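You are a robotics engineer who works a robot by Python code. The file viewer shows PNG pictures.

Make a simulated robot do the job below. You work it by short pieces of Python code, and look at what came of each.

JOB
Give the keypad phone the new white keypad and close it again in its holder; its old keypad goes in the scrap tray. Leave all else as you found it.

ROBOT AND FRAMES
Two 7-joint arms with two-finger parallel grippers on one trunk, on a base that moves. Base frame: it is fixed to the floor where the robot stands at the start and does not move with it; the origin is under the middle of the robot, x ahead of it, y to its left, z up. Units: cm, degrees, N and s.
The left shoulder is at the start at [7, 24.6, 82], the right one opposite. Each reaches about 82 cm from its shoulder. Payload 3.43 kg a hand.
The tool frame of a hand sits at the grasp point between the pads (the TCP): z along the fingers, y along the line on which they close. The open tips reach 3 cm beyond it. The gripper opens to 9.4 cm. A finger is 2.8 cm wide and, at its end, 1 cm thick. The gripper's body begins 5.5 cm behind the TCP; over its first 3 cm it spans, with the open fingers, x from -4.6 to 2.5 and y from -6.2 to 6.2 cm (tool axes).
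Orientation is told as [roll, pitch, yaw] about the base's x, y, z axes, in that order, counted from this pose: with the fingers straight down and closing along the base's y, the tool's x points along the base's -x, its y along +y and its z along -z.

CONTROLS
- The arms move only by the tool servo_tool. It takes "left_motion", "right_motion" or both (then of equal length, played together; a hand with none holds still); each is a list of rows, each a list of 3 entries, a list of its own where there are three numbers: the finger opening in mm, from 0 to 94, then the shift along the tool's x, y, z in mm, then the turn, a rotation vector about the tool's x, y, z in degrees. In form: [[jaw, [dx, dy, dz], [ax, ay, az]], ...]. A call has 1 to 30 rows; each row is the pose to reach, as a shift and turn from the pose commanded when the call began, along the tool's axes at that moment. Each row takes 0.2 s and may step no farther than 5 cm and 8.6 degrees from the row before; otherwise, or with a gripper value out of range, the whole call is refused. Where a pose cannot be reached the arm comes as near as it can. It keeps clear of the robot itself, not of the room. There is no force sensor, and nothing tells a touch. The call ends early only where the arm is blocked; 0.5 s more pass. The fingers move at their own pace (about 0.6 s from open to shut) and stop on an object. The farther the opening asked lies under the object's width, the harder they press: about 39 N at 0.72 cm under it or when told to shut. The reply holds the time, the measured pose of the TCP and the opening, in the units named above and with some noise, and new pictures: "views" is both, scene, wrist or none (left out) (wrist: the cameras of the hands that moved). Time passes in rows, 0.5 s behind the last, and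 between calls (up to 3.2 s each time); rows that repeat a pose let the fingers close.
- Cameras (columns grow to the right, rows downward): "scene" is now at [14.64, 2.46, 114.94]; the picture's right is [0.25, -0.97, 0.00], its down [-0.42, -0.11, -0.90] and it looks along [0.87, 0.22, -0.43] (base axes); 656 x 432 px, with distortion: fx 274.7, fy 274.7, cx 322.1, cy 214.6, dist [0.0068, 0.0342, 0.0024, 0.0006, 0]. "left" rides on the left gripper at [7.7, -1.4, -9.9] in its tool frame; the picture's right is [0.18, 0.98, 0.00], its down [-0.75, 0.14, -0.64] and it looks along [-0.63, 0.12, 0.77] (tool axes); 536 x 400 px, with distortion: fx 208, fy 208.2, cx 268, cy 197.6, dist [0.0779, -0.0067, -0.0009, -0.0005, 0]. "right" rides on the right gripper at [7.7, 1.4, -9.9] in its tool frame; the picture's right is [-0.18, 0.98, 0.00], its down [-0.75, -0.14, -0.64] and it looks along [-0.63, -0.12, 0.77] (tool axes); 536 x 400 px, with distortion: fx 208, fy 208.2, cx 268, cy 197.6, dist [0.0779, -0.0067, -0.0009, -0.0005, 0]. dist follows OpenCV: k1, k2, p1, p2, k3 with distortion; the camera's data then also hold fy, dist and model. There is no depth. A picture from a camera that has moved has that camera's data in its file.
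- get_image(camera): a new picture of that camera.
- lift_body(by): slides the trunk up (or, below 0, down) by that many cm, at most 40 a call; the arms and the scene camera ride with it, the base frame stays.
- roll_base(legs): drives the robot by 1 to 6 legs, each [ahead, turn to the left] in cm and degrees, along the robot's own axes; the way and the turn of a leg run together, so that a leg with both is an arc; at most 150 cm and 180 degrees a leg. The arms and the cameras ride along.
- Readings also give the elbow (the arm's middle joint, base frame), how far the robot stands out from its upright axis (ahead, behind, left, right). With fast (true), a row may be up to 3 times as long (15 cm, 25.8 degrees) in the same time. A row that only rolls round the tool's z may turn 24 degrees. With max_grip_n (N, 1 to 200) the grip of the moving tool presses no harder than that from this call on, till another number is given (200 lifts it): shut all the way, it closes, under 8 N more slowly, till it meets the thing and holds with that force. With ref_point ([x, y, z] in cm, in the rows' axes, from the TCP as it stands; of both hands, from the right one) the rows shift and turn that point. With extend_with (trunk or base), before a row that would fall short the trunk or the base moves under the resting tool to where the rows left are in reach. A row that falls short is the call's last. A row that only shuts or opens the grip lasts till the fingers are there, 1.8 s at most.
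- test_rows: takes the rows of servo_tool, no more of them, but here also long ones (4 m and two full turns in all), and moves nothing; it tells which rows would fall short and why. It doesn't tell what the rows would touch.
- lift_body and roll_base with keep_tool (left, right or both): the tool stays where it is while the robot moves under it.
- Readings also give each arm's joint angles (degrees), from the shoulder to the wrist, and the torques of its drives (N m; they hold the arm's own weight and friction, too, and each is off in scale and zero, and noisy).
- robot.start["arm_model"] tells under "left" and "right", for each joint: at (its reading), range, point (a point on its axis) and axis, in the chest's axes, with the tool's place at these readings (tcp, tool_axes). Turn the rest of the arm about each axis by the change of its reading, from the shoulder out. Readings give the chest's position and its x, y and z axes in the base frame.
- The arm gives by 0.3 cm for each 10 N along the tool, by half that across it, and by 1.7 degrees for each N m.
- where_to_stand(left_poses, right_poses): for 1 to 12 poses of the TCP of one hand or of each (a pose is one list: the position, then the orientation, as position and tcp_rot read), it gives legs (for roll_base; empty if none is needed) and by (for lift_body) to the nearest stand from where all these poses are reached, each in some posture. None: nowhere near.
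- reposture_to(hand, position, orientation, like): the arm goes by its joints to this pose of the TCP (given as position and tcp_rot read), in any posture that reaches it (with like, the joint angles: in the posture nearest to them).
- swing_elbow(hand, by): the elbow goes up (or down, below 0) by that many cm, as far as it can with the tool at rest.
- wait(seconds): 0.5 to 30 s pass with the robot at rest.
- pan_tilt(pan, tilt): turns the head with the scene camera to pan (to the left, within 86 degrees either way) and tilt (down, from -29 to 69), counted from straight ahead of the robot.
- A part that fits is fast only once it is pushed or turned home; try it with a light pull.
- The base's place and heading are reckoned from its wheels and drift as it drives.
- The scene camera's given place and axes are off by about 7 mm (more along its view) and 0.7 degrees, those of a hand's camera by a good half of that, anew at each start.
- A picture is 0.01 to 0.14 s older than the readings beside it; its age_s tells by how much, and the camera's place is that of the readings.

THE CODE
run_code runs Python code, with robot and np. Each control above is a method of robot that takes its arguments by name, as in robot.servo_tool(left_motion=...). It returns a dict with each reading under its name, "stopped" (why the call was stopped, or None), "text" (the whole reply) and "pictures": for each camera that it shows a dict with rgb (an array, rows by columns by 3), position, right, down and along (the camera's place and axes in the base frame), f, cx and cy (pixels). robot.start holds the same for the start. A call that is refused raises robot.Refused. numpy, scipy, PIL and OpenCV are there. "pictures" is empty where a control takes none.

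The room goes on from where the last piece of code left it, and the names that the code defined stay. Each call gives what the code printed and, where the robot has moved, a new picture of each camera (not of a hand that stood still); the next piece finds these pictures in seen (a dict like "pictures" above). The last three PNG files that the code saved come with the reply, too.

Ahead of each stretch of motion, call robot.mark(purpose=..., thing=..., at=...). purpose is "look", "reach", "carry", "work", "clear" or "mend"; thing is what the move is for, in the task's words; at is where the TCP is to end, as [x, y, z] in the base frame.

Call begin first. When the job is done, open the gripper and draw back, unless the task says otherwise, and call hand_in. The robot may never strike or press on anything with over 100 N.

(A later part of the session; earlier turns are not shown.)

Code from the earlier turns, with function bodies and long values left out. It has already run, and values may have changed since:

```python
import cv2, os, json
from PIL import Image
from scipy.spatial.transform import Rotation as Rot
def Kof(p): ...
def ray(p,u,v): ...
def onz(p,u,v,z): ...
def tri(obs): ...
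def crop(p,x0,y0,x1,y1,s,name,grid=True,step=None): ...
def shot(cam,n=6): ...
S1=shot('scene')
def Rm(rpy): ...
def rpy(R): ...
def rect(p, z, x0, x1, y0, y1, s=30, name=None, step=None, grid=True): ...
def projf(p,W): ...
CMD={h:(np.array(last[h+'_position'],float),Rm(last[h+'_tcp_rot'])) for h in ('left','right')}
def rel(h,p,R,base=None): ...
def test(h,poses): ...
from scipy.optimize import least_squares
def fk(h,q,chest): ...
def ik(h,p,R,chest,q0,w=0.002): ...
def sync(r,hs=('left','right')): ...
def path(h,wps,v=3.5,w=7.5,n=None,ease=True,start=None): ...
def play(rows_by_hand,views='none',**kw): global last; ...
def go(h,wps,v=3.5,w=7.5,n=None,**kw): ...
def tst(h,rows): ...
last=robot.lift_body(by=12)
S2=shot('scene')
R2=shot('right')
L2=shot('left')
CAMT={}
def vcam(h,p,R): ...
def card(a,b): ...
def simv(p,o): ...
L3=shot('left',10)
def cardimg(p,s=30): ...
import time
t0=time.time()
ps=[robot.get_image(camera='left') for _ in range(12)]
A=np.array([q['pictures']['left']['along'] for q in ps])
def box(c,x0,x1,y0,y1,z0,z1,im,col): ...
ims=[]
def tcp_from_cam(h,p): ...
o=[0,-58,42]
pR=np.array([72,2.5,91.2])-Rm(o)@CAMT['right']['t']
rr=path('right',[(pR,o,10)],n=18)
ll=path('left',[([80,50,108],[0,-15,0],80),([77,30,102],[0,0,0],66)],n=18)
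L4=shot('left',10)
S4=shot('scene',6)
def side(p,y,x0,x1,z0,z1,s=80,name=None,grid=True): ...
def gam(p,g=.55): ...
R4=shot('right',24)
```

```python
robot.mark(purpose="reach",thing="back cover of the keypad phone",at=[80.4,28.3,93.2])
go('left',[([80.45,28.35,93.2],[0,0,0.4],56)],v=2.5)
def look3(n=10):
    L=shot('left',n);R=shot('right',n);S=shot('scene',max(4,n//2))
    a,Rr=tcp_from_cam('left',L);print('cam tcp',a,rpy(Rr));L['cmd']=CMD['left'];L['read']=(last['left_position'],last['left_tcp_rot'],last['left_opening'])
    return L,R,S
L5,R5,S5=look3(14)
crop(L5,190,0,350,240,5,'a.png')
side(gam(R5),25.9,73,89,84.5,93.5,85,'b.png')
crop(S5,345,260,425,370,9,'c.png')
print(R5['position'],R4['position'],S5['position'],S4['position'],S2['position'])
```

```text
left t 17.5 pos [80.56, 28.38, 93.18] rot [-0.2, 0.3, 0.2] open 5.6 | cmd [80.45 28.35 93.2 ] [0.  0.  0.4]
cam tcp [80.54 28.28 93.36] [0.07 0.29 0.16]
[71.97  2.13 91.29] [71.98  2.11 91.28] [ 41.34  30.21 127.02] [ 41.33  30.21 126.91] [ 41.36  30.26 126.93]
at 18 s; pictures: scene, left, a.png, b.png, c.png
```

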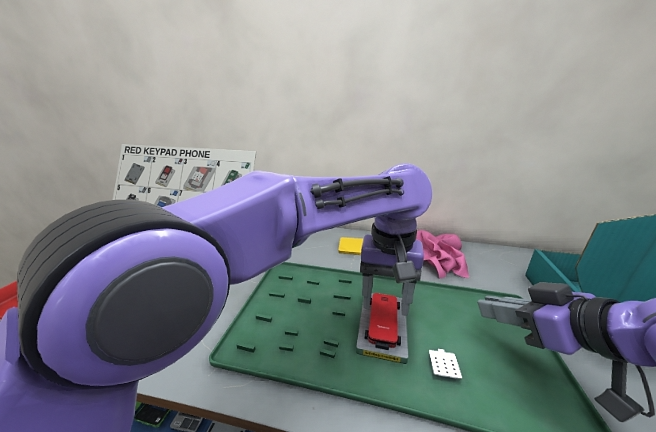

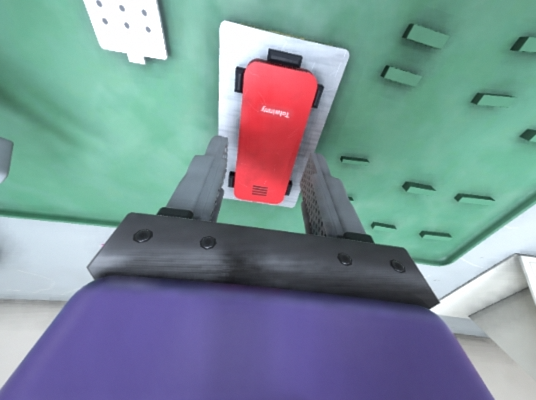

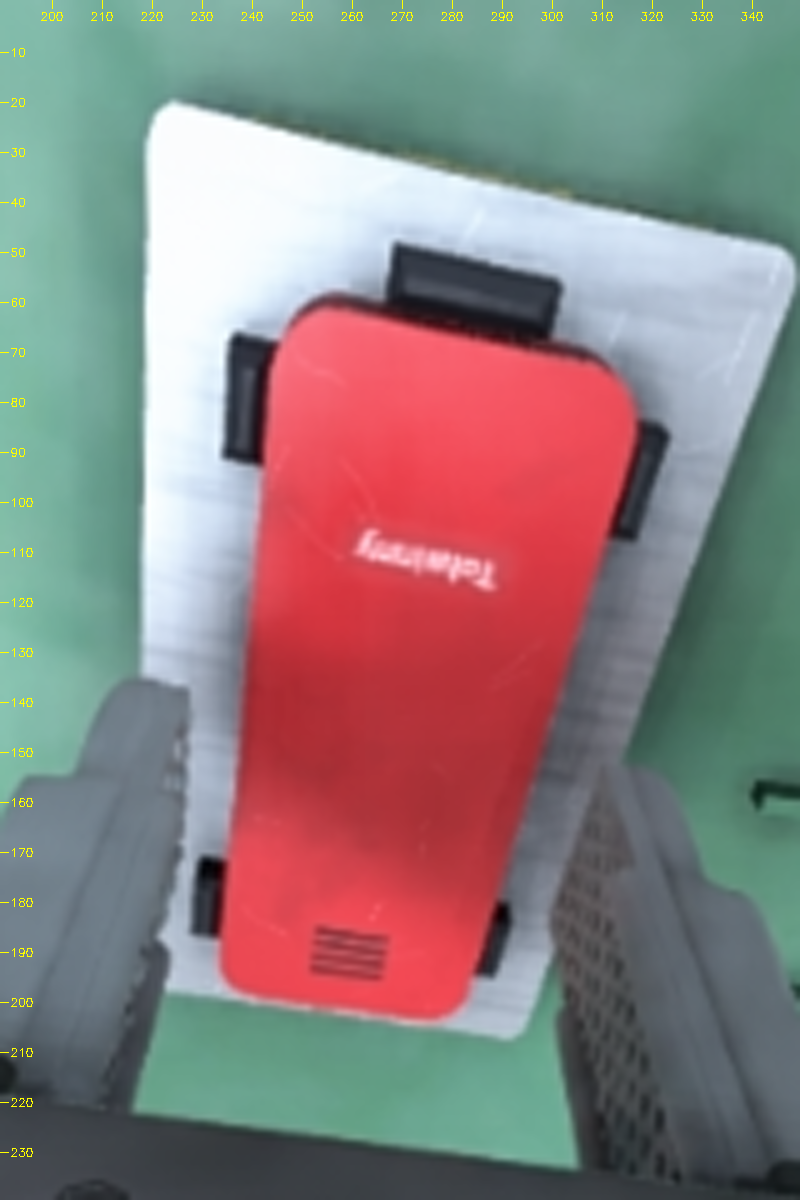

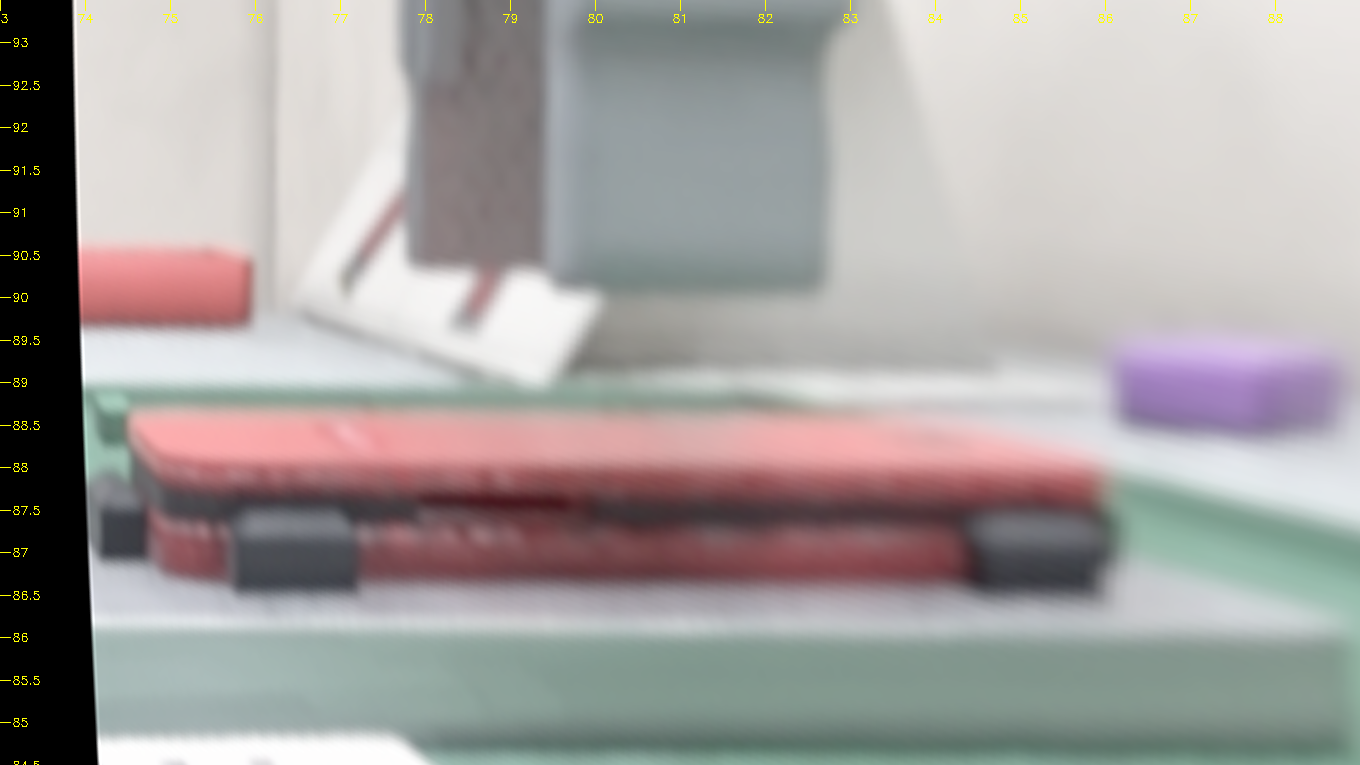

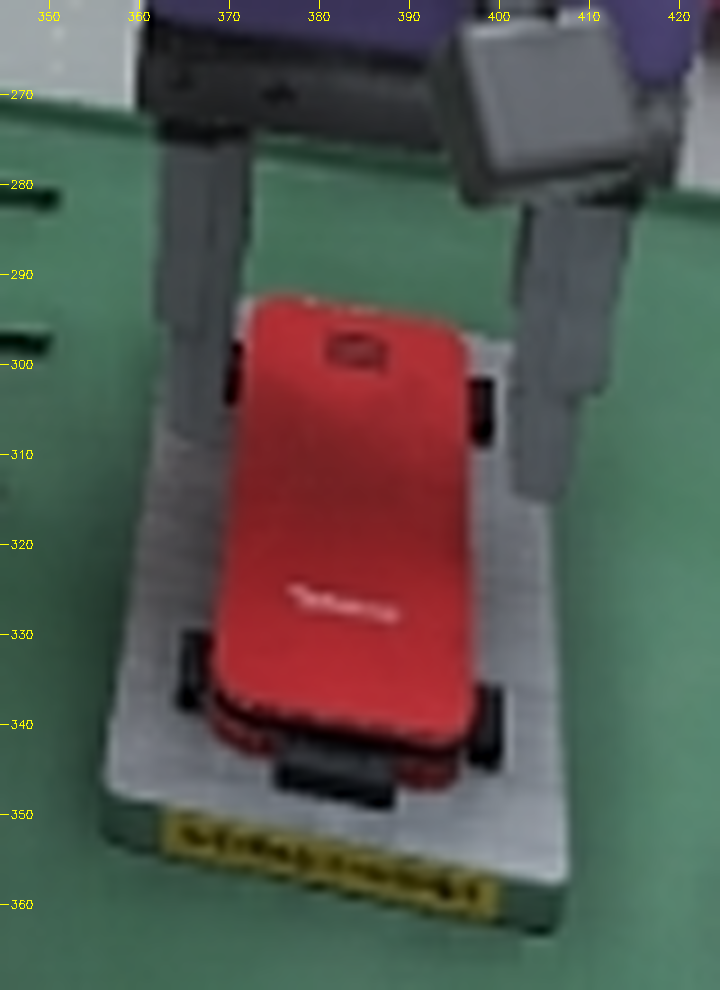

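```python
from scipy.ndimage import map_coordinates, gaussian_filter1d
import matplotlib; matplotlib.use('Agg'); import matplotlib.pyplot as plt
def zprof(p,y,x0,x1,z0=86,z1=89):
    zs=np.arange(z0,z1,.01); xs=np.linspace(x0,x1,60); X,Zz=np.meshgrid(xs,zs)
    uv=projf(p,np.stack([X.ravel(),np.full(X.size,y),Zz.ravel()],1))
    return zs,np.stack([map_coordinates(p['rgb'][...,c].astype(float),[uv[:,1],uv[:,0]],order=3,mode='nearest').reshape(X.shape).mean(1) for c in range(3)],1)
fig,ax=plt.subplots(4,1,figsize=(12,11))
for a,(x0,x1) in zip(ax,[(75.2,75.6),(77.3,77.8),(78.3,79.5),(80.4,83.5)]):
    zs,pr=zprof(R4,25.85,x0,x1)
    for c,col in enumerate('rgb'): a.plot(zs,pr[:,c],col)
    a.set_title(str((x0,x1)));a.set_xticks(np.arange(86,89,.1));a.tick_params(labelsize=7);a.grid()
plt.tight_layout();plt.savefig('a.png',dpi=90);plt.close()
def tile(items,s,name,cols=3):
    ims=[]
    for p,x0,y0,x1,y1 in items:
        crop(p,x0,y0,x1,y1,s,'_t.png',step=5 if s>=10 else 10);ims.append(np.array(Image.open('_t.png')));os.remove('_t.png')
    H=max(i.shape[0] for i in ims);W=max(i.shape[1] for i in ims)
    rows=(len(ims)+cols-1)//cols;out=np.zeros((rows*H,cols*W,3),np.uint8)
    for k,i in enumerate(ims): out[(k//cols)*H:(k//cols)*H+i.shape[0],(k%cols)*W:(k%cols)*W+i.shape[1]]=i
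    Image.fromarray(out).save(name)
tile([(L3,175,120,215,200),(L4,197,120,237,200),(L5,203,120,243,200),(L3,315,145,355,225),(L4,297,145,337,225),(L5,290,145,330,225)],8,'b.png')
```

```text
Traceback (most recent call last):
  File "code19", line 3, in <module>
    import matplotlib; matplotlib.use('Agg'); import matplotlib.pyplot as plt
    ^^^^^^^^^^^^^^^^^
ModuleNotFoundError: No module named 'matplotlib'
at 18 s; pictures: none, as the robot has not moved
```

```python
def zprof(p,y,x0,x1,z0=86,z1=89):
    zs=np.arange(z0,z1,.01); xs=np.linspace(x0,x1,60); X,Zz=np.meshgrid(xs,zs)
    uv=projf(p,np.stack([X.ravel(),np.full(X.size,y),Zz.ravel()],1))
    return zs,np.stack([map_coordinates(p['rgb'][...,c].astype(float),[uv[:,1],uv[:,0]],order=3,mode='nearest').reshape(X.shape).mean(1) for c in range(3)],1)
def plotp(items,name,W=1200,H=230):
    out=[]
    for title,zs,prs in items:
        im=np.full((H,W,3),255,np.uint8);f=lambda z:((z-zs[0])/(zs[-1]-zs[0])*(W-1))
        for z in np.arange(np.ceil(zs[0]*10)/10,zs[-1],.1):
            cv2.line(im,(int(f(z)),0),(int(f(z)),H),(215,215,215),1)
            if round(z*10)%2==0: cv2.putText(im,'%.1f'%z,(int(f(z))-14,H-3),0,.36,(0,0,0),1)
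        if not isinstance(prs,list): prs=[prs]
        for k,pr in enumerate(prs):
            for c,col in enumerate([(220,0,0),(0,160,0),(0,0,220)]):
                pts=np.stack([f(zs),H-14-pr[:,c]/255*(H-16)],1).astype(np.int32)
                if k==0: cv2.polylines(im,[pts],False,col,1,cv2.LINE_AA)
                else:
                    for q in pts[::2]: cv2.circle(im,tuple(q.tolist()),1,col,-1)
        cv2.putText(im,title,(5,14),0,.5,(0,0,0),1);out.append(im)
    Image.fromarray(np.vstack(out)).save(name)
plotp([(str(x),*zprof(R4,25.85,*x)) for x in [(75.2,75.6),(77.3,77.8),(78.3,79.5),(80.4,83.5)]],'a.png')
def tile(items,s,name,cols=3):
    ims=[]
    for p,x0,y0,x1,y1 in items:
        crop(p,x0,y0,x1,y1,s,'_t.png',step=5 if s>=10 else 10);ims.append(np.array(Image.open('_t.png')));os.remove('_t.png')
    H=max(i.shape[0] for i in ims);W=max(i.shape[1] for i in ims)
    rows=(len(ims)+cols-1)//cols;out=np.zeros((rows*H,cols*W,3),np.uint8)
    for k,i in enumerate(ims): out[(k//cols)*H:(k//cols)*H+i.shape[0],(k%cols)*W:(k%cols)*W+i.shape[1]]=i
    Image.fromarray(out).save(name)
tile([(L3,170,120,220,200),(L4,187,120,237,200),(L5,193,120,243,200),(L3,315,145,365,225),(L4,297,145,347,225),(L5,290,145,340,225)],8,'b.png')
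```

```text
at 18 s; pictures: a.png, b.png
```

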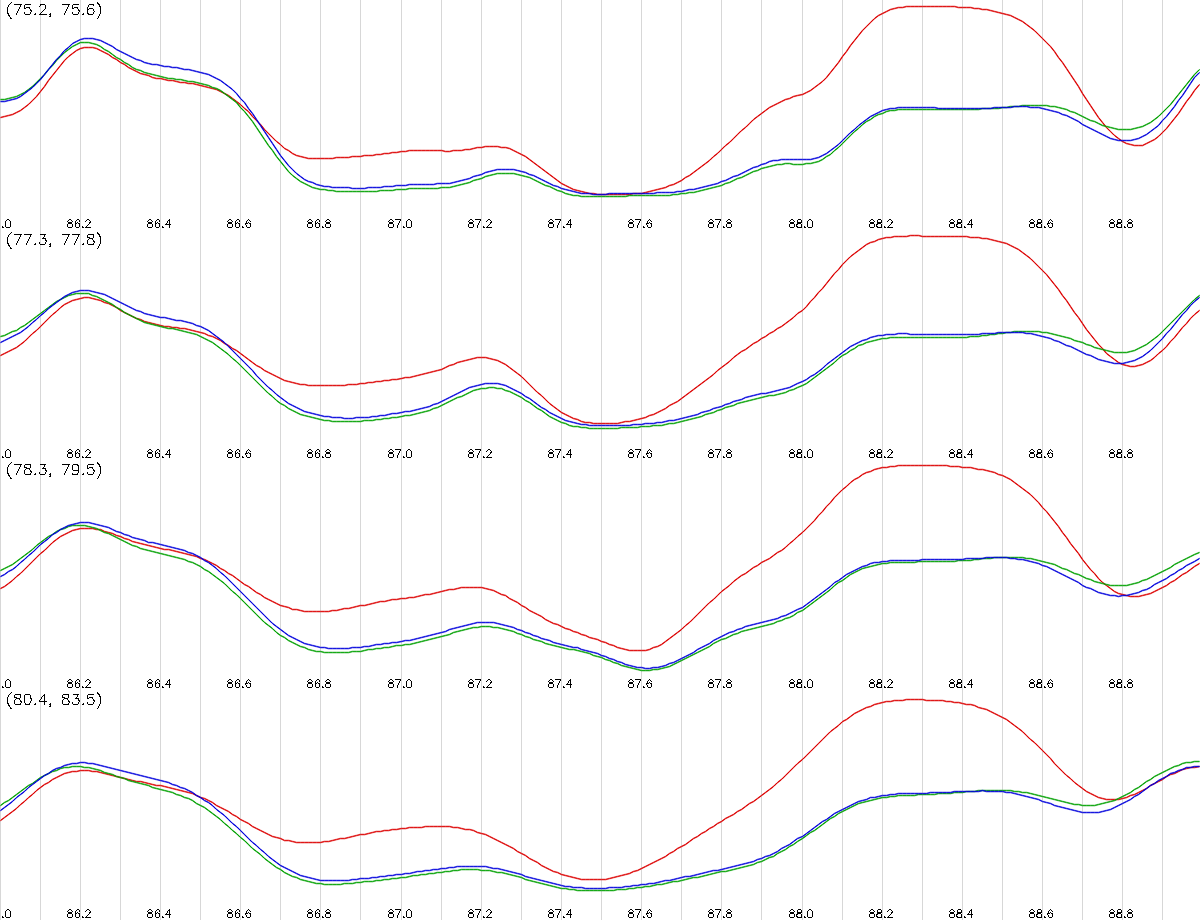

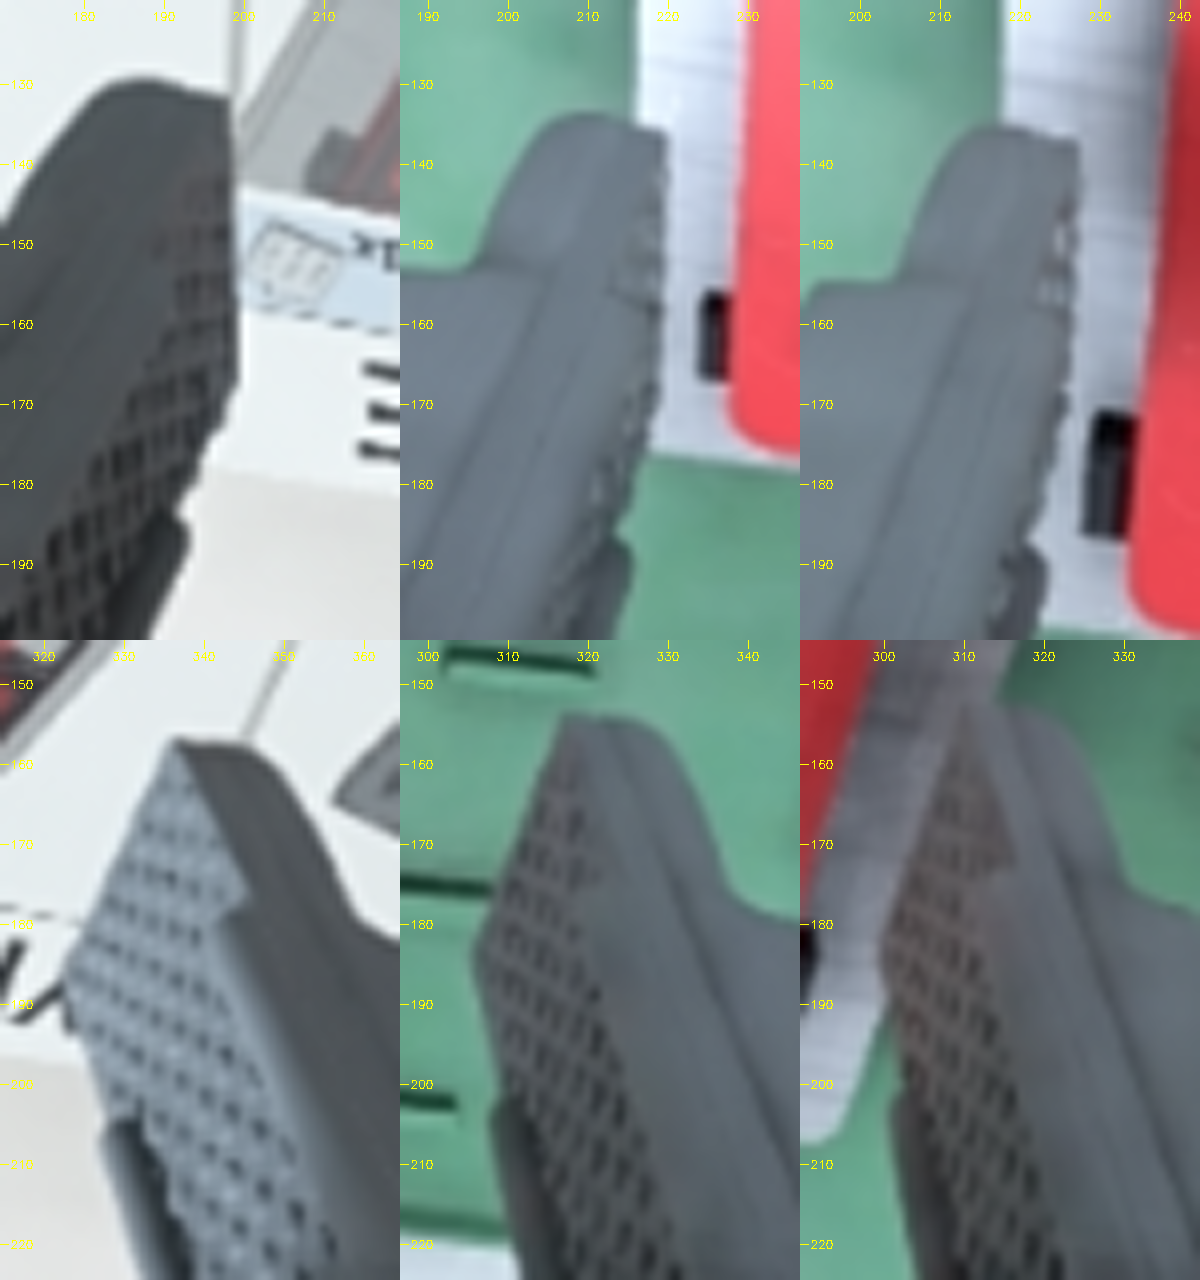

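```python
def samp(im,uv): return map_coordinates(im,[uv[...,1],uv[...,0]],order=3,mode='nearest',prefilter=False)
from scipy.ndimage import spline_filter
def chan(p,wts):
    key=('c',)+tuple(wts)
    if key not in p: p[key]=spline_filter(p['rgb'].astype(float)@np.array(wts,float),3)
    return p[key]
def edge(p,A,B,wts=(1/3,1/3,1/3),n=12,rng=2.5,sign=0,minc=8):
    """edge points near the projected segment; sign: +1 if value rises to the left-hand normal"""
    im=chan(p,wts);ts=(np.arange(n)+.5)/n;out=[]
    A=np.array(A,float);B=np.array(B,float)
    for t in ts:
        q=projf(p,[A+(B-A)*(t+d/n) for d in np.linspace(-.4,.4,5)])
        if q.min()<2 or q[:,0].max()>p['rgb'].shape[1]-3 or q[:,1].max()>p['rgb'].shape[0]-3: continue
        d=q[-1]-q[0];d/=np.linalg.norm(d);nn=np.array([-d[1],d[0]])
        s=np.arange(-rng-1,rng+1.01,.1)
        pr=samp(im,q[:,None,:]+s[None,:,None]*nn).mean(0)
        g=gaussian_filter1d(pr,4,order=1)*10
        g=np.abs(g) if sign==0 else g*sign
        m=np.abs(s)<=rng;k=np.argmax(np.where(m,g,-1e9))
        if g[k]<minc or abs(s[k])>rng-.05: continue
        kk=slice(max(k-8,0),k+9);w=np.maximum(g[kk]-.6*g[k],0)
        out.append(q[2]+nn*(s[kk]@w/w.sum()))
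    return np.array(out).reshape(-1,2)
def adj(p,d):
    c={k:p[k] for k in p}; A=np.stack([p[k] for k in ('right','down','along')],1)
    c['position']=p['position']+A@d[:3]; B=A@Rot.from_rotvec(np.radians(d[3:6])).as_matrix(); c['right'],c['down'],c['along']=B.T; return c
def und(p,uv):
    n=cv2.undistortPointsIter(np.array(uv,float).reshape(-1,1,2),Kof(p),np.array(p['dist'],float),None,None,(3,50,1e-9))[:,0]
    return np.c_[n,np.ones(len(n))]
def lineres(c,N,A,B):
    M=np.stack([c[k] for k in ('right','down','along')],1)
    l=M.T@np.cross(np.array(A)-c['position'],np.array(B)-c['position']);l/=np.linalg.norm(l[:2])
    return N@l*c['f']
def blob(p,uv,r=2.5,dark=True):
    im=chan(p,(1/3,1/3,1/3));uv=np.array(uv,float)
    g=np.stack(np.meshgrid(np.arange(-r,r+.01,.25),np.arange(-r,r+.01,.25)),-1);m=np.linalg.norm(g,axis=-1)<=r
    for _ in range(6):
        v=samp(im,uv+g);v=-v if dark else v;lo=np.percentile(v[m],35);w=np.maximum(v-lo-.25*(v[m].max()-lo),0)*m
        uv=uv+(g*w[...,None]).sum((0,1))/w.sum()
    return uv
def overlay(p,segs,x0,y0,x1,y1,s,name=None,pts=()):
    c=cv2.resize(np.ascontiguousarray(p['rgb'][y0:y1,x0:x1]),None,fx=s,fy=s,interpolation=cv2.INTER_CUBIC)
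    T=lambda q:np.round(((q-[x0,y0])+.5)*s*16-8).astype(np.int32)
    for A,B in segs:
        q=projf(p,np.linspace(A,B,8));cv2.polylines(c,[T(q)],False,(0,255,255),1,cv2.LINE_AA,4)
    for q in pts: cv2.circle(c,tuple(T(np.array(q)).tolist()),28,(255,255,0),-1,cv2.LINE_AA,4)
    if name: Image.fromarray(c).save(name)
    return c
def PW(ph,X):
    a=np.radians(ph[2]);X=np.array(X,float)
    return np.stack([ph[0]+X[...,0]*np.cos(a)-X[...,1]*np.sin(a),ph[1]+X[...,0]*np.sin(a)+X[...,1]*np.cos(a),X[...,2]],-1)
def rectsegs(ph,l,w,z,m=1.0,cx=0):
    return [PW(ph,s) for s in ([[cx-l+m,-w,z],[cx+l-m,-w,z]],[[cx-l+m,w,z],[cx+l-m,w,z]],[[cx-l,-w+m,z],[cx-l,w-m,z]],[[cx+l,-w+m,z],[cx+l,w-m,z]])]
ph=np.array([80.35,28.2,.4])
ims=[overlay(L4,rectsegs(ph,5.5,2.38,88.15)+rectsegs(ph,7,4.25,86.7),200,50,320,210,6),overlay(L5,rectsegs(ph,5.5,2.38,88.15)+rectsegs(ph,7,4.25,86.7),205,0,355,240,4)]
Image.fromarray(np.hstack(ims)).save('a.png')
```

```text
at 18 s; pictures: a.png
```

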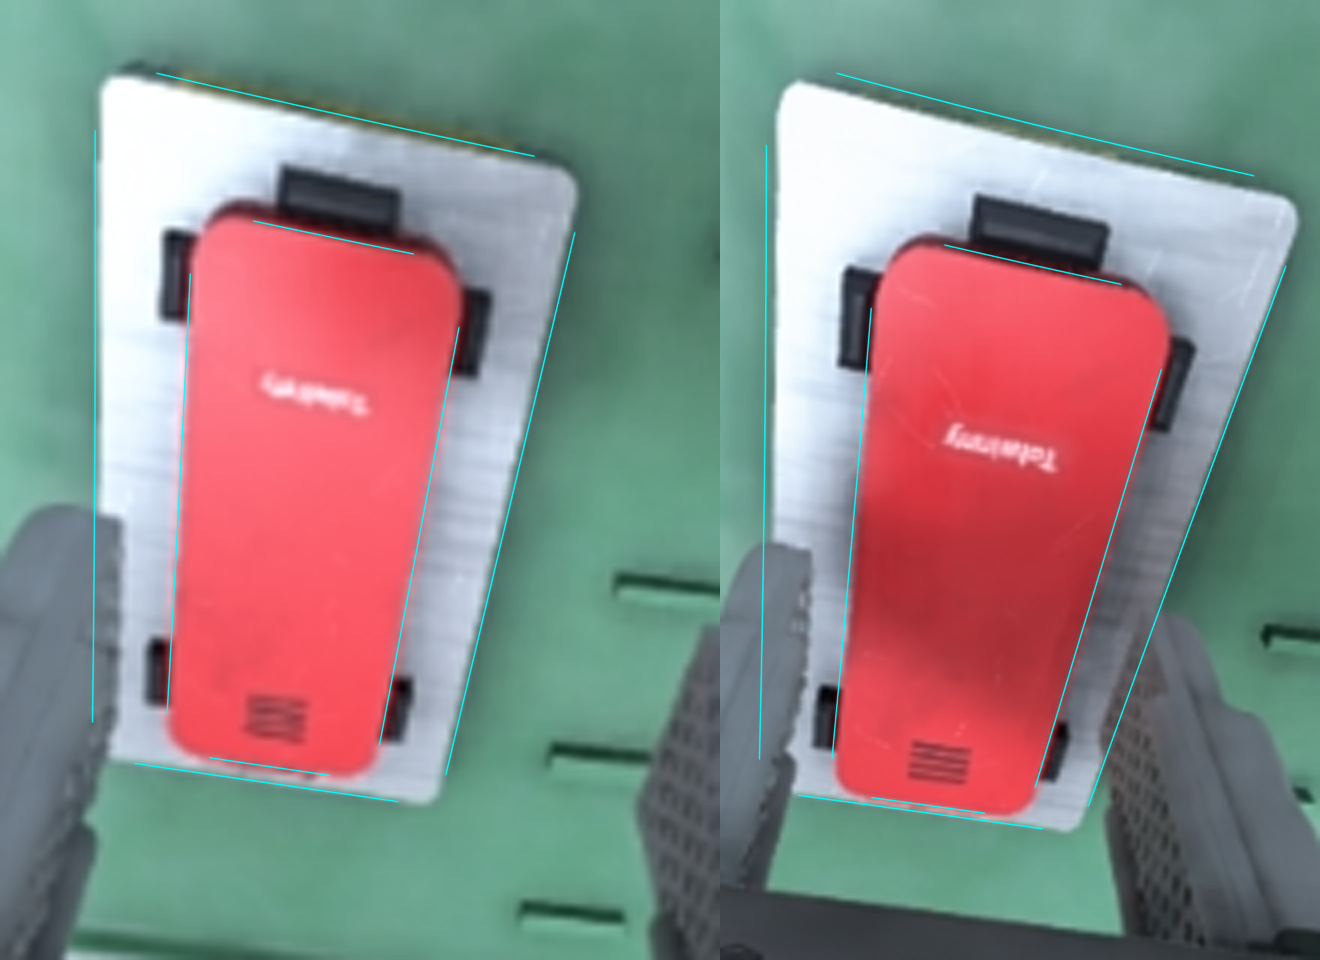

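```python
RED=(1,-.5,-.5);BLU=(.2,-.2,1)
V={'L2':L2,'L4':L4,'L5':L5,'S2':S2,'S1':S1}
# keypad dots
k4=[]
for i,(x,y) in enumerate([(74.62,20.22),(74.72,19.12),(74.8,18.02),(73.95,20.18),(74.03,19.08),(74.12,17.97),(73.27,20.12),(73.35,19.02),(73.43,17.92),(72.58,20.07),(72.67,18.97),(72.75,17.87)]):
    k4.append(blob(L4,projf(L4,[x,y,87.9])[0]))
DOT={'L4':dict(enumerate(k4))}
def hom_guess(p,z,off=(0,0)): return [projf(p,onz(L4,*q,z))[0]+off for q in k4]
g=hom_guess(L5,86.3); print(np.round(g,1)[:6])
DOT['L5']={i:blob(L5,g[i],4) for i in range(12) if g[i][1]>5}
s1=[(448.8,300.1),(457.7,301.1),(466.6,302.2),(450.1,303.7),(459.3,304.8),(468.5,306),(451.5,307.5),(460.8,308.6),(470.3,309.9),(452.9,311.5),(462.4,312.6),(472.1,314)]
DOT['S1']={i:blob(S1,s1[i],2) for i in range(12)}
for i in DOT['L5']: print(i,tri([(L4,*k4[i]),(L5,*DOT['L5'][i])]),tri([(L4,*k4[i]),(S1,*DOT['S1'][i])]))
ims=[overlay(L4,[],120,15,200,95,6,pts=k4),overlay(L5,[],85,0,185,80,6,pts=DOT['L5'].values())]
Image.fromarray(np.hstack(ims)).save('a.png')
ims=[overlay(S2,rectsegs(ph,5.5,2.35,88.15)+rectsegs(ph,6.9,4.0,86.7),345,280,470,385,6),overlay(L2,rectsegs(ph,5.5,2.35,88.15)+rectsegs(ph,6.9,4.0,86.7),0,20,100,146,5)]
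Image.fromarray(np.hstack(ims)).save('b.png')
```

```text
[[145.7  27.9]
 [124.6  23.8]
 [102.4  19.5]
 [142.   10.9]
 [119.7   6.3]
 [ 96.4   1.6]]
0 (array([75.1 , 19.46, 85.61]), [0.03112594013871818, 0.031125940138689065]) (array([74.8 , 20.  , 87.06]), [0.06790324508754332, 0.06790324508753807])
1 (array([75.18, 18.3 , 85.73]), [0.018714353871369247, 0.018714353871400944]) (array([74.88, 18.86, 87.07]), [0.04900997530326657, 0.04900997530326513])
2 (array([75.28, 17.08, 85.7 ]), [0.01865857964205458, 0.018658579642086046]) (array([74.97, 17.7 , 87.08]), [0.04079606078034754, 0.04079606078035422])
3 (array([74.34, 19.45, 85.72]), [0.02493507713774583, 0.024935077137753253]) (array([74.09, 19.94, 87.05]), [0.05642740361247624, 0.056427403612483086])
4 (array([74.43, 18.26, 85.76]), [0.016643459613671856, 0.01664345961366056]) (array([74.18, 18.78, 87.04]), [0.03938149042650155, 0.03938149042649705])
at 18 s; pictures: a.png, b.png
```

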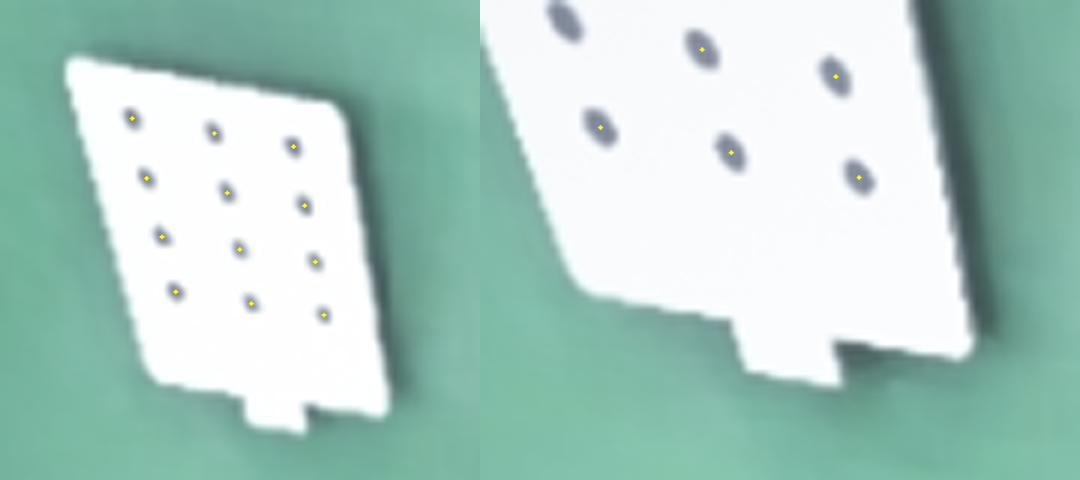

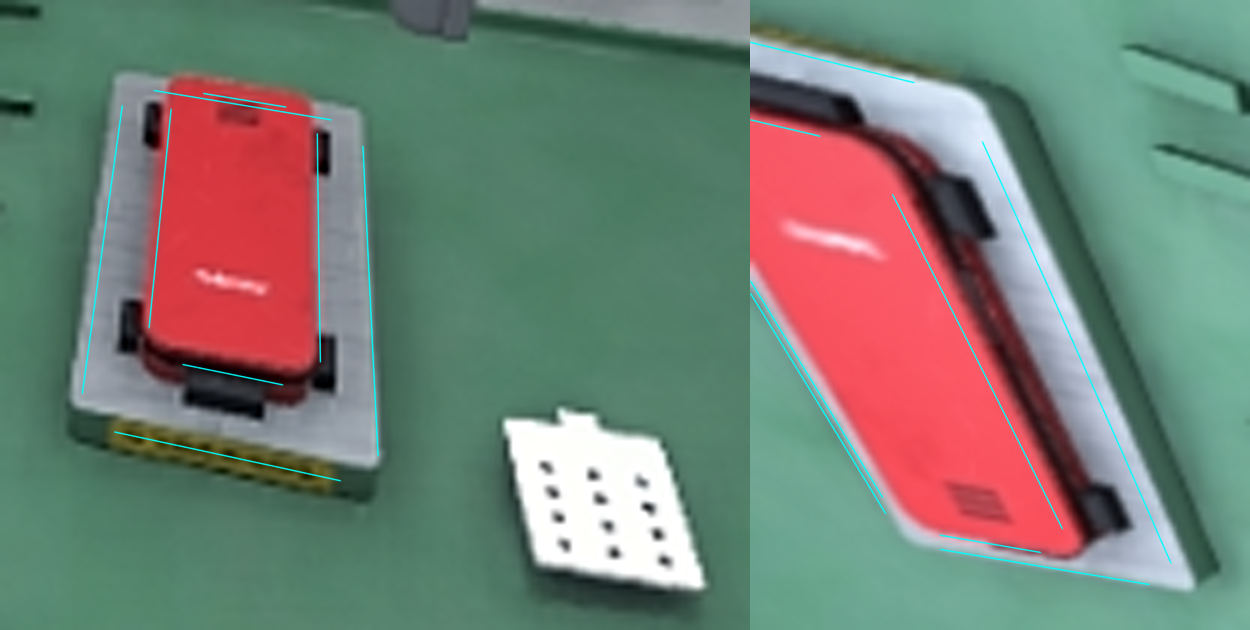

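```python
s2=[(435.6,357.4),(443.7,358.6),(451.7,359.9),(436.7,361.5),(444.8,362.7),(452.9,364),(437.8,365.8),(446,367.1),(454.4,368.5),(438.8,370.2),(447.1,371.6),(455.6,372.9)]
DOT['S2']={i:blob(S2,s2[i],2) for i in range(12)}
PTS={'dot%d'%i:{v:DOT[v][i] for v in DOT if i in DOT[v]} for i in range(12)}
PTS['logo']={'L4':(252,115),'L2':(16.7,67.6),'S1':(389.5,270.5),'S2':(383,326.5),'L5':(274.7,111.7)}
PTS['spk']={'L4':(245.5,169),'L2':(45.3,120),'S1':(390,247),'S2':(384.1,298.7),'L5':(259.5,190.1)}
SIG={k:(.15 if k.startswith('dot') else .5) for k in PTS}
TIPS=[(9.38,(198.1,131.9),(336.0,156.7),(199.4,167.5),(322.3,186.5)),(6.61,(220.0,135.9),(316.8,153.5),None,(305.5,184)),(5.6,(227.6,137.2),(309.7,152.3),None,None)]
toolcam=vcam('left',np.zeros(3),np.eye(3))
# gripper body edge (along tool y)
be=[]
imL=chan(L3,(1/3,1/3,1/3))
for u in list(range(200,322,6)):
    vs=np.arange(212,242,.1);pr=samp(imL,np.stack([np.full_like(vs,u),vs],1));gq=-gaussian_filter1d(pr,5,order=1);k=gq.argmax();be.append((u,vs[k]))
be=np.array(be);print(np.polyfit(be[:,0],be[:,1],1),np.std(be[:,1]-np.polyval(np.polyfit(be[:,0],be[:,1],1),be[:,0])))
beN=und(L3,be)
names=list(PTS);vn=list(V)
def unpack(x):
    d={'mL':x[0:6],'mS':x[6:12],'ph':x[12:15],'c':x[15:18],'h':x[18:21],'tip':x[21:24],'be':x[24]};i=25
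    d['v']={v:x[i+6*k:i+6*k+6] for k,v in enumerate(vn)};i+=6*len(vn)
    d['X']={n:x[i+3*k:i+3*k+3] for k,n in enumerate(names)};return d
def cams(d): return {v:adj(adj(V[v],d['m'+v[0]]),d['v'][v]) for v in vn}
def segsof(d): return rectsegs(d['ph'],*d['c'])+rectsegs(d['ph'],*d['h'])
ED={}
def res(x):
    d=unpack(x);C=cams(d);r=[d['mL']/.35,d['mS']/.7]
    for v in vn: r.append(d['v'][v]/np.array([.06]*3+[.1]*3))
    for n in names:
        for v,q in PTS[n].items(): r.append((projf(C[v],d['X'][n])[0]-q)/SIG[n])
    r.append([(d['X'][n][2]-d['c'][2])/.03 for n in('logo','spk')])
    sg=segsof(d)
    for (v,i),N in ED.items(): r.append(lineres(C[v],N,*sg[i])/.5)
    tc=adj(toolcam,d['mL']);tx,tz,ex=d['tip']
    for o,a,b,c,e in TIPS:
        for q,X in ((a,[tx,-o/2-ex,tz]),(b,[tx,o/2+ex,tz]),(c,[-tx,-o/2-ex,tz]),(e,[-tx,o/2+ex,tz])):
            if q is not None: r.append((projf(tc,X)[0]-q)/(.3 if X[0]>0 else .8))
    r.append([(tx-1.4)/.05,(tz-3)/.05,ex/.03])
    r.append(lineres(tc,beN,[d['be'],-3,-5.5],[d['be'],3,-5.5])/.5)
    r.append((np.r_[d['ph'],d['c'],d['h']]-[80.4,28.2,.4,5.5,2.35,88.1,6.9,4,86.7])/3)
    return np.concatenate([np.ravel(a) for a in r])
x=np.r_[np.zeros(12),ph,5.5,2.35,88.1,6.9,4,86.7,1.4,3,0,2.5,np.zeros(6*len(vn)),np.concatenate([tri([(V[v],*q) for v,q in PTS[n].items()])[0] for n in names])]
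for it in range(4):
    s=least_squares(res,x,loss='soft_l1');x=s.x;d=unpack(x);C=cams(d)
    print(it,round(s.cost,1),len(s.fun),{k:d[k] for k in ('mL','mS','ph','c','h','tip','be')})
    if it==0: x[12:14]=(d['X']['logo'][:2]*.6+d['X']['spk'][:2]*.4); x[20]=x[17]-1.43; d=unpack(x)
    sg=segsof(d);ED={}
    for v in ('L4','L5','L2','S2'):
        for i in range(8):
            if (v,i) in (('L4',4),('L5',4),('L5',5)): A,B=sg[i][0],sg[i][0]*.6+sg[i][1]*.4
            else: A,B=sg[i]
            if i==7: A=sg[i][0]*.2+sg[i][1]*.8;B=sg[i][1]+(sg[i][1]-sg[i][0])*.05
            if v=='S2' and i==7: continue
            e=edge(C[v],A,B,RED if i<4 else BLU,n=10 if i!=7 else 3,rng=3.5 if it<2 else 1.5)
            if len(e): ED[(v,i)]=und(V[v],e)
for k,N in ED.items(): q=lineres(C[k[0]],N,*sg[k[1]]);print(k,len(N),q.mean().round(2),q.std().round(2),end=' | ')
print(d['v']);print(d['X'])
```

```text
[  0.13 193.96] 0.1273656785761265
0 9.0 197 {'mL': array([ 0.1 ,  0.23, -0.06, -0.03, -0.02, -0.15]), 'mS': array([ 0.13,  0.22, -0.16,  0.06, -0.05,  0.29]), 'ph': array([80.4, 28.2,  0.4]), 'c': array([ 5.5 ,  2.35, 88.14]), 'h': array([ 6.9,  4. , 86.7]), 'tip': array([1.34, 3.  , 0.01]), 'be': np.float64(2.481743161762222)}
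1 36.0 465 {'mL': array([ 0.09,  0.18, -0.07, -0.22,  0.01, -0.17]), 'mS': array([ 0.11,  0.25, -0.24,  0.11, -0.06,  0.29]), 'ph': array([80.71, 28.36,  0.65]), 'c': array([ 5.65,  2.42, 88.04]), 'h': array([ 7.01,  4.2 , 86.6 ]), 'tip': array([1.34, 3.  , 0.01]), 'be': np.float64(2.517707074497421)}
2 36.1 465 {'mL': array([ 0.09,  0.18, -0.07, -0.21,  0.01, -0.17]), 'mS': array([ 0.11,  0.24, -0.25,  0.1 , -0.06,  0.29]), 'ph': array([80.71, 28.36,  0.65]), 'c': array([ 5.65,  2.42, 88.04]), 'h': array([ 7.01,  4.2 , 86.6 ]), 'tip': array([1.34, 3.  , 0.01]), 'be': np.float64(2.516876118759388)}
3 19.2 465 {'mL': array([ 0.05,  0.21, -0.06, -0.12,  0.16, -0.13]), 'mS': array([ 0.1 ,  0.22, -0.31,  0.04, -0.11,  0.29]), 'ph': array([80.72, 28.39,  0.66]), 'c': array([ 5.66,  2.43, 87.95]), 'h': array([ 7.04,  4.22, 86.53]), 'tip': array([1.34, 3.  , 0.01]), 'be': np.float64(2.4968628102216557)}
('L4', 0) 10 -0.01 0.19 | ('L4', 1) 10 0.04 0.15 | ('L4', 2) 10 -0.06 0.15 | ('L4', 3) 10 0.02 0.07 | ('L4', 4) 10 0.01 0.14 | ('L4', 5) 10 0.03 0.05 | ('L4', 6) 10 -0.03 0.05 | ('L4', 7) 3 -0.14 0.08 | ('L5', 0) 10 -0.04 0.2 | ('L5', 1) 10 0.02 0.16 | ('L5', 2) 10 0.1 0.12 | ('L5', 3) 10 0.02 0.05 | ('L5', 4) 10 0.06 0.11 | ('L5', 5) 10 -0.04 0.04 | ('L5', 6) 10 -0.03 0.09 | ('L5', 7) 3 -0.09 0.08 | ('L2', 0) 6 0.24 0.06 | ('L2', 1) 10 -0.21 0.11 | ('L2', 2) 5 -0.14 0.1 | ('L2', 3) 10 0.03 0.11 | ('L2', 4) 5 0.06 0.04 | ('L2', 5) 10 0.03 0.03 | ('L2', 6) 5 0.05 0.04 | ('L2', 7) 3 -0.07 0.04 | ('S2', 0) 10 -0.02 0.1 | ('S2', 1) 10 0.05 0.1 | ('S2', 2) 10 -0.02 0.1 | ('S2', 3) 10 0.01 0.06 | ('S2', 4) 10 -0.14 0.09 | ('S2', 5) 10 0.07 0.07 | ('S2', 6) 10 0.02 0.1 | {'L2': array([-0.02,  0.  ,  0.  ,  0.01,  0.02, -0.02]), 'L4': array([ 0.04,  0.03, -0.03, -0.01,  0.  ,  0.08]), 'L5':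 array([-0.02, -0.03,  0.03, -0.01,  0.01, -0.04]), 'S2': array([-0.01, -0.01, -0.01,  0.02, -0.01,  0.01]), 'S1': array([ 0.01,  0.01,  0.01, -0.02,  0.  , -0.01])}
{'dot0': array([75.2 , 19.76, 86.23]), 'dot1': array([75.3 , 18.57, 86.23]), 'dot2': array([75.4 , 17.37, 86.22]), 'dot3': array([74.47, 19.7 , 86.22]), 'dot4': array([74.57, 18.51, 86.23]), 'dot5': array([74.67, 17.3 , 86.21]), 'dot6': array([73.72, 19.65, 86.25]), 'dot7': array([73.83, 18.45, 86.23]), 'dot8': array([73.92, 17.24, 86.22]), 'dot9': array([72.99, 19.59, 86.25]), 'dot10': array([73.09, 18.4 , 86.24]), 'dot11': array([73.19, 17.19, 86.23]), 'logo': array([77.76, 28.34, 87.95]), 'spk': array([84.92, 28.42, 87.95])}
at 18 s; pictures: none, as the robot has not moved
```

```python
BA=d;PH=d['ph'].copy();ML=d['mL'].copy();MS=d['mS'].copy();HOLD=d['h'].copy();COV=d['c'].copy()
TC=adj(toolcam,ML);TCA=np.stack([TC[k] for k in ('right','down','along')],1)
def toolpose(c):
    A=np.stack([c[k] for k in ('right','down','along')],1);R=A@TCA.T;return c['position']-R@TC['position'],R
def toP(X):
    a=np.radians(PH[2]);X=np.array(X,float);dx=X[...,0]-PH[0];dy=X[...,1]-PH[1]
    return np.stack([dx*np.cos(a)+dy*np.sin(a),-dx*np.sin(a)+dy*np.cos(a),X[...,2]],-1)
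def occl(c,X,op,part=None):
    # is X hidden by the fingers or the body? (tool-frame boxes)
    p,R=toolpose(c);o=R.T@(c['position']-p);x=R.T@(np.array(X)-p);q=o+(x-o)*np.linspace(0,1,120)[:,None];ay=np.abs(q[:,1])
    f=(np.abs(q[:,0])<1.75)&(q[:,2]<3.25)&(q[:,2]>-6)&(ay>op/2-.3)&(ay<op/2+np.where(q[:,2]>.5,1.5,2.2))
    b=(q[:,0]<2.7)&(q[:,2]<-5.3)&(ay<6.4)
    return (f|b).any()
def locate(L,op=None,show=True,extra=()):
    op=op or last['left_opening'];c0=adj(L,ML);c=c0;l,w,z=HOLD
    sg=[]
    for a in np.arange(-l+.7,l-1.4,1.0): sg+=[PW(PH,[[a,-w,z],[a+1,-w,z]]),PW(PH,[[a,w,z],[a+1,w,z]])]
    for a in np.arange(-w+.7,w-1.4,1.0): sg+=[PW(PH,[[-l,a,z],[-l,a+1,z]])]
    sg+=[PW(PH,[[l,2.9,z],[l,3.7,z]]),PW(PH,[[l,-3.7,z],[l,-2.9,z]])]
    sg=[s for s in sg if not occl(c,s[0],op) and not occl(c,s[1],op)]+list(extra)
    dd=np.zeros(6)
    for rng in (3.5,1.5):
        E=[(und(L,e),s) for s in sg for e in [edge(c,*s,BLU,n=2,rng=rng)] if len(e)]
        f=lambda q:np.concatenate([q/np.array([.08]*3+[.12]*3)]+[lineres(adj(c0,q),N,*s)/.3 for N,s in E])
        so=least_squares(f,dd,loss='cauchy');dd=so.x;c=adj(c0,dd)
    p,R=toolpose(c);rr=so.fun[6:]*.3
    if show: print('located: tcp(phone frame)',toP(p).round(3).tolist(),'tipz %.3f'%(p+R@[0,0,3])[2],'tip xy',toP(p+R@[0,0,3])[:2].round(3).tolist(),'rpy',rpy(R),'| n',len(rr),'med',np.median(np.abs(rr)).round(2),'corr',dd)
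    c['tool']=(p,R);c['op']=op;return c
c5=locate(L5,5.6);c4=locate(L4,6.61)
print(c5['tool'][0],L5['cmd'][0],c4['tool'][0])
# side camera
def fitR(Rp,d0=np.zeros(6)):
    l,w,z=HOLD
    sg=[(PW(PH,[[-5,-w,z-.03],[6.3,-w,z-.03]]),BLU,1),(PW(PH,[[-4.5,2.33,87.93],[4.3,2.33,87.93]]),RED,1)]
    return sg
cR=adj(R4,np.zeros(6))
segs=rectsegs(PH,*COV)+rectsegs(PH,*HOLD)+[PW(PH,[[7.04,-4.0,85.3],[7.04,-4.0,86.53]])]
overlay(gam(R4,.7),segs,320,0,536,140,6,'a.png',pts=[projf(R4,BA['X'][k])[0] for k in BA['X']])
```

```text
located: tcp(phone frame) [-0.174, -0.136, 93.316] tipz 90.316 tip xy [-0.188, -0.132] rpy [0.06 0.27 0.13] | n 38 med 0.04 corr [-0.01 -0.04  0.03 -0.02 -0.04  0.02]
located: tcp(phone frame) [-3.783, 1.506, 102.094] tipz 99.094 tip xy [-3.781, 1.517] rpy [ 0.22 -0.04 -0.2 ] | n 52 med 0.06 corr [ 0.04  0.03 -0.04 -0.02  0.01  0.05]
[80.55 28.25 93.32] [80.45 28.35 93.2 ] [ 76.92  29.85 102.09]
at 18 s; pictures: a.png
```

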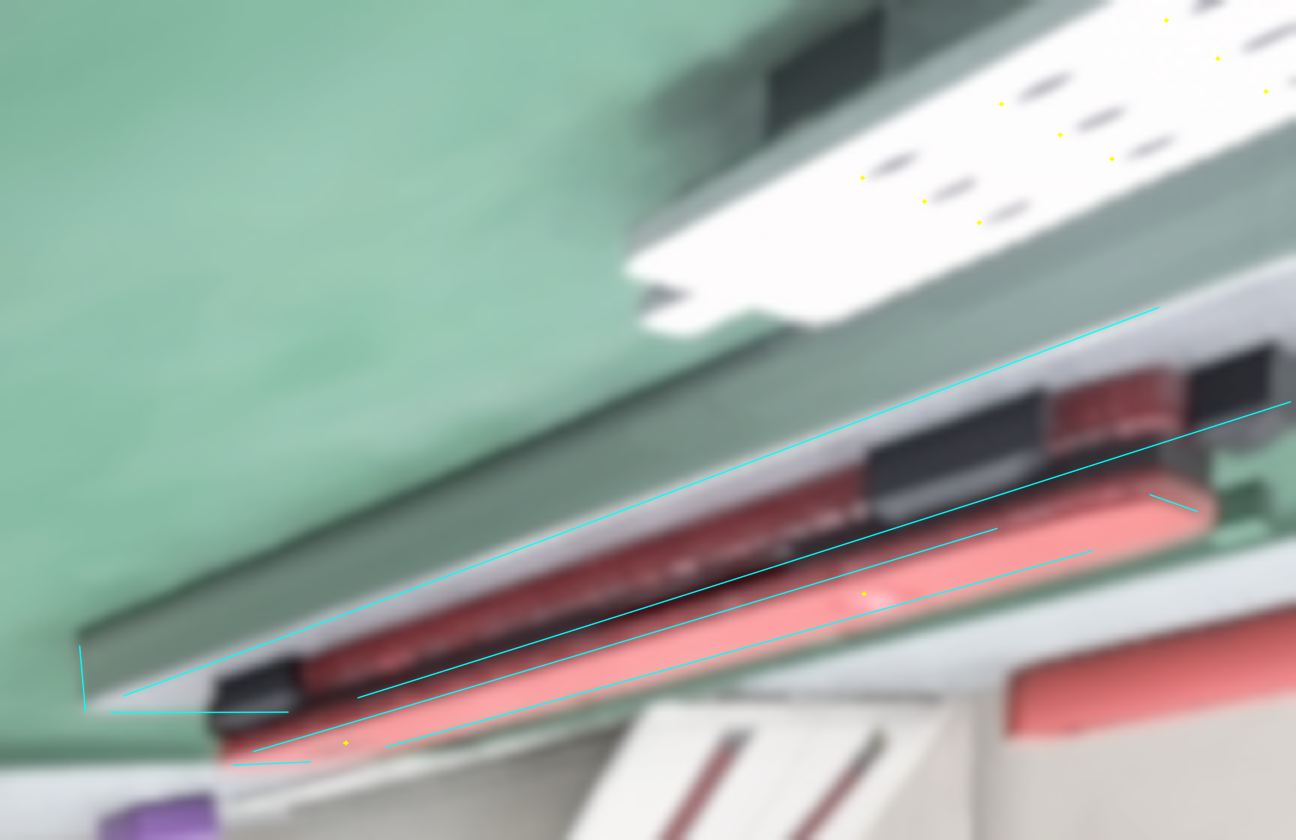

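```python
R5=shot('right',24)
r4={0:(468.5,27),1:(0,0)}
obsR={2:(468.6,26.8),1:(478.7,31),0:(487.8,35),5:(493.7,14),4:(503,19.2),3:(511.2,24),7:(526.8,6.3)}
for i,q in obsR.items():
    b=blob(R4,q,4);PTS['dot%d'%i]['R4']=b
PTS['logo']['R4']=(465.5,99.6)
V['R4']=R4;vn=list(V)
_old=dict(d)
def unpack(x):
    d={'mL':x[0:6],'mS':x[6:12],'ph':x[12:15],'c':x[15:18],'h':x[18:21],'tip':x[21:24],'be':x[24],'mR':x[-6:]};i=25
    d['v']={v:x[i+6*k:i+6*k+6] for k,v in enumerate(vn)};i+=6*len(vn)
    d['X']={n:x[i+3*k:i+3*k+3] for k,n in enumerate(names)};return d
x=np.r_[x[:25+30],np.zeros(6),x[55:],np.zeros(6)]
EDT=[]
def tipsegs(c,op,tx=1.34):
    p,R=toolpose_d(c[0],c[1]);f=lambda X:p+np.array(X)@R.T
    return [f([[tx-.15,op/2,3],[0,op/2,3]]),f([[tx,op/2,2.8],[tx,op/2,1.5]])]
def toolpose_d(c,mL):
    tc=adj(toolcam,mL);A=np.stack([c[k] for k in ('right','down','along')],1);R=A@np.stack([tc[k] for k in ('right','down','along')],1).T;return c['position']-R@tc['position'],R
def res2(x):
    d=unpack(x);C=cams(d);r=[res(x),d['mR']/.4]
    sg=tipsegs((C['L5'],d['mL']),5.6)
    for i,N in EDT: r.append(lineres(C['R4'],N,*sg[i])/.3)
    return np.concatenate(r)
for it in range(3):
    s=least_squares(res2,x,loss='soft_l1');x=s.x;d=unpack(x);C=cams(d)
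    print(it,round(s.cost,1),len(s.fun),{k:d[k] for k in ('mL','mR','ph','c','h','tip')})
    p,R=toolpose_d(C['L5'],d['mL']);print('  tip over cover',(p+R@[0,0,3])[2]-d['c'][2])
    sg=segsof(d);ts=tipsegs((C['L5'],d['mL']),5.6)
    EDT=[(i,und(R5,edge(C['R4']|{'rgb':R5['rgb'],('c',1/3,1/3,1/3):chan(R5,(1/3,1/3,1/3))},*ts[i],n=4,rng=3.5))) for i in range(2)]
    for i,w in ((1,RED),(4,BLU)):
        A,B=sg[i]
        if i==4: A=A*.9+B*.1
        ED[('R4',i)]=und(R4,edge(C['R4'],A,B,w,n=10,rng=2))
for k,N in ED.items():
    if k[0]=='R4': q=lineres(C[k[0]],N,*sg[k[1]]);print(k,len(N),q.mean().round(2),q.std().round(2))
print([(i,lineres(C['R4'],N,*ts[i])) for i,N in EDT],d['v'])
cr=dict(C['R4']);cr['rgb']=gam(R5,.7)['rgb']
overlay(cr,sg+ts,320,0,536,170,6,'a.png',pts=[projf(cr,d['X'][k])[0] for k in d['X']])
```

```text
0 20.9 495 {'mL': array([ 0.06,  0.21, -0.08, -0.11,  0.13, -0.11]), 'mR': array([ 0.1 , -0.21,  0.46,  0.11,  0.24, -0.01]), 'ph': array([80.71, 28.38,  0.62]), 'c': array([ 5.66,  2.43, 87.96]), 'h': array([ 7.04,  4.22, 86.54]), 'tip': array([1.34, 3.  , 0.02])}
  tip over cover 2.3659585315509872
Traceback (most recent call last):
  File "code25", line 31, in <module>
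    EDT=[(i,und(R5,edge(C['R4']|{'rgb':R5['rgb'],('c',1/3,1/3,1/3):chan(R5,(1/3,1/3,1/3))},*ts[i],n=4,rng=3.5))) for i in range(2)]
            ~~~^^^^^^^^^^^^^^^^^^^^^^^^^^^^^^^^^^^^^^^^^^^^^^^^^^^^^^^^^^^^^^^^^^^^^^^^^^^^^^^^^^^^^^^^^^^^^^^^
  File "code21", line 29, in und
    n=cv2.undistortPointsIter(np.array(uv,float).reshape(-1,1,2),Kof(p),np.array(p['dist'],float),None,None,(3,50,1e-9))[:,0]
      ~~~~~~~~~~~~~~~~~~~~~~~^^^^^^^^^^^^^^^^^^^^^^^^^^^^^^^^^^^^^^^^^^^^^^^^^^^^^^^^^^^^^^^^^^^^^^^^^^^^^^^^^^^^^^^^^^^
cv2.error: OpenCV(4.12.0) /io/opencv/modules/calib3d/src/undistort.dispatch.cpp:347: error: (-215:Assertion failed) CV_IS_MAT(_src) && CV_IS_MAT(_dst) && (_src->rows == 1 || _src->cols == 1) && (_dst->rows == 1 || _dst->cols == 1) && _src->cols + _src->rows - 1 == _dst->rows + _dst->cols - 1 && (CV_MAT_TYPE(_src->type) == CV_32FC2 || CV_MAT_TYPE(_src->type) == CV_64FC2) && (CV_MAT_TYPE(_dst->type) == CV_32FC2 || CV_MAT_TYPE(_dst->type) == CV_64FC2) in function 'cvUndistortPointsInternal'
at 18 s; pictures: none, as the robot has not moved
```

```python
def withimg(c,p):
    o={k:v for k,v in c.items() if not isinstance(k,tuple)};o['rgb']=p['rgb'];return o
cr=withimg(C['R4'],gam(R5,.8))
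overlay(cr,sg+ts,390,70,500,170,11,'a.png',pts=[projf(cr,d['X'][k])[0] for k in d['X']])
```

```text
at 18 s; pictures: a.png
```

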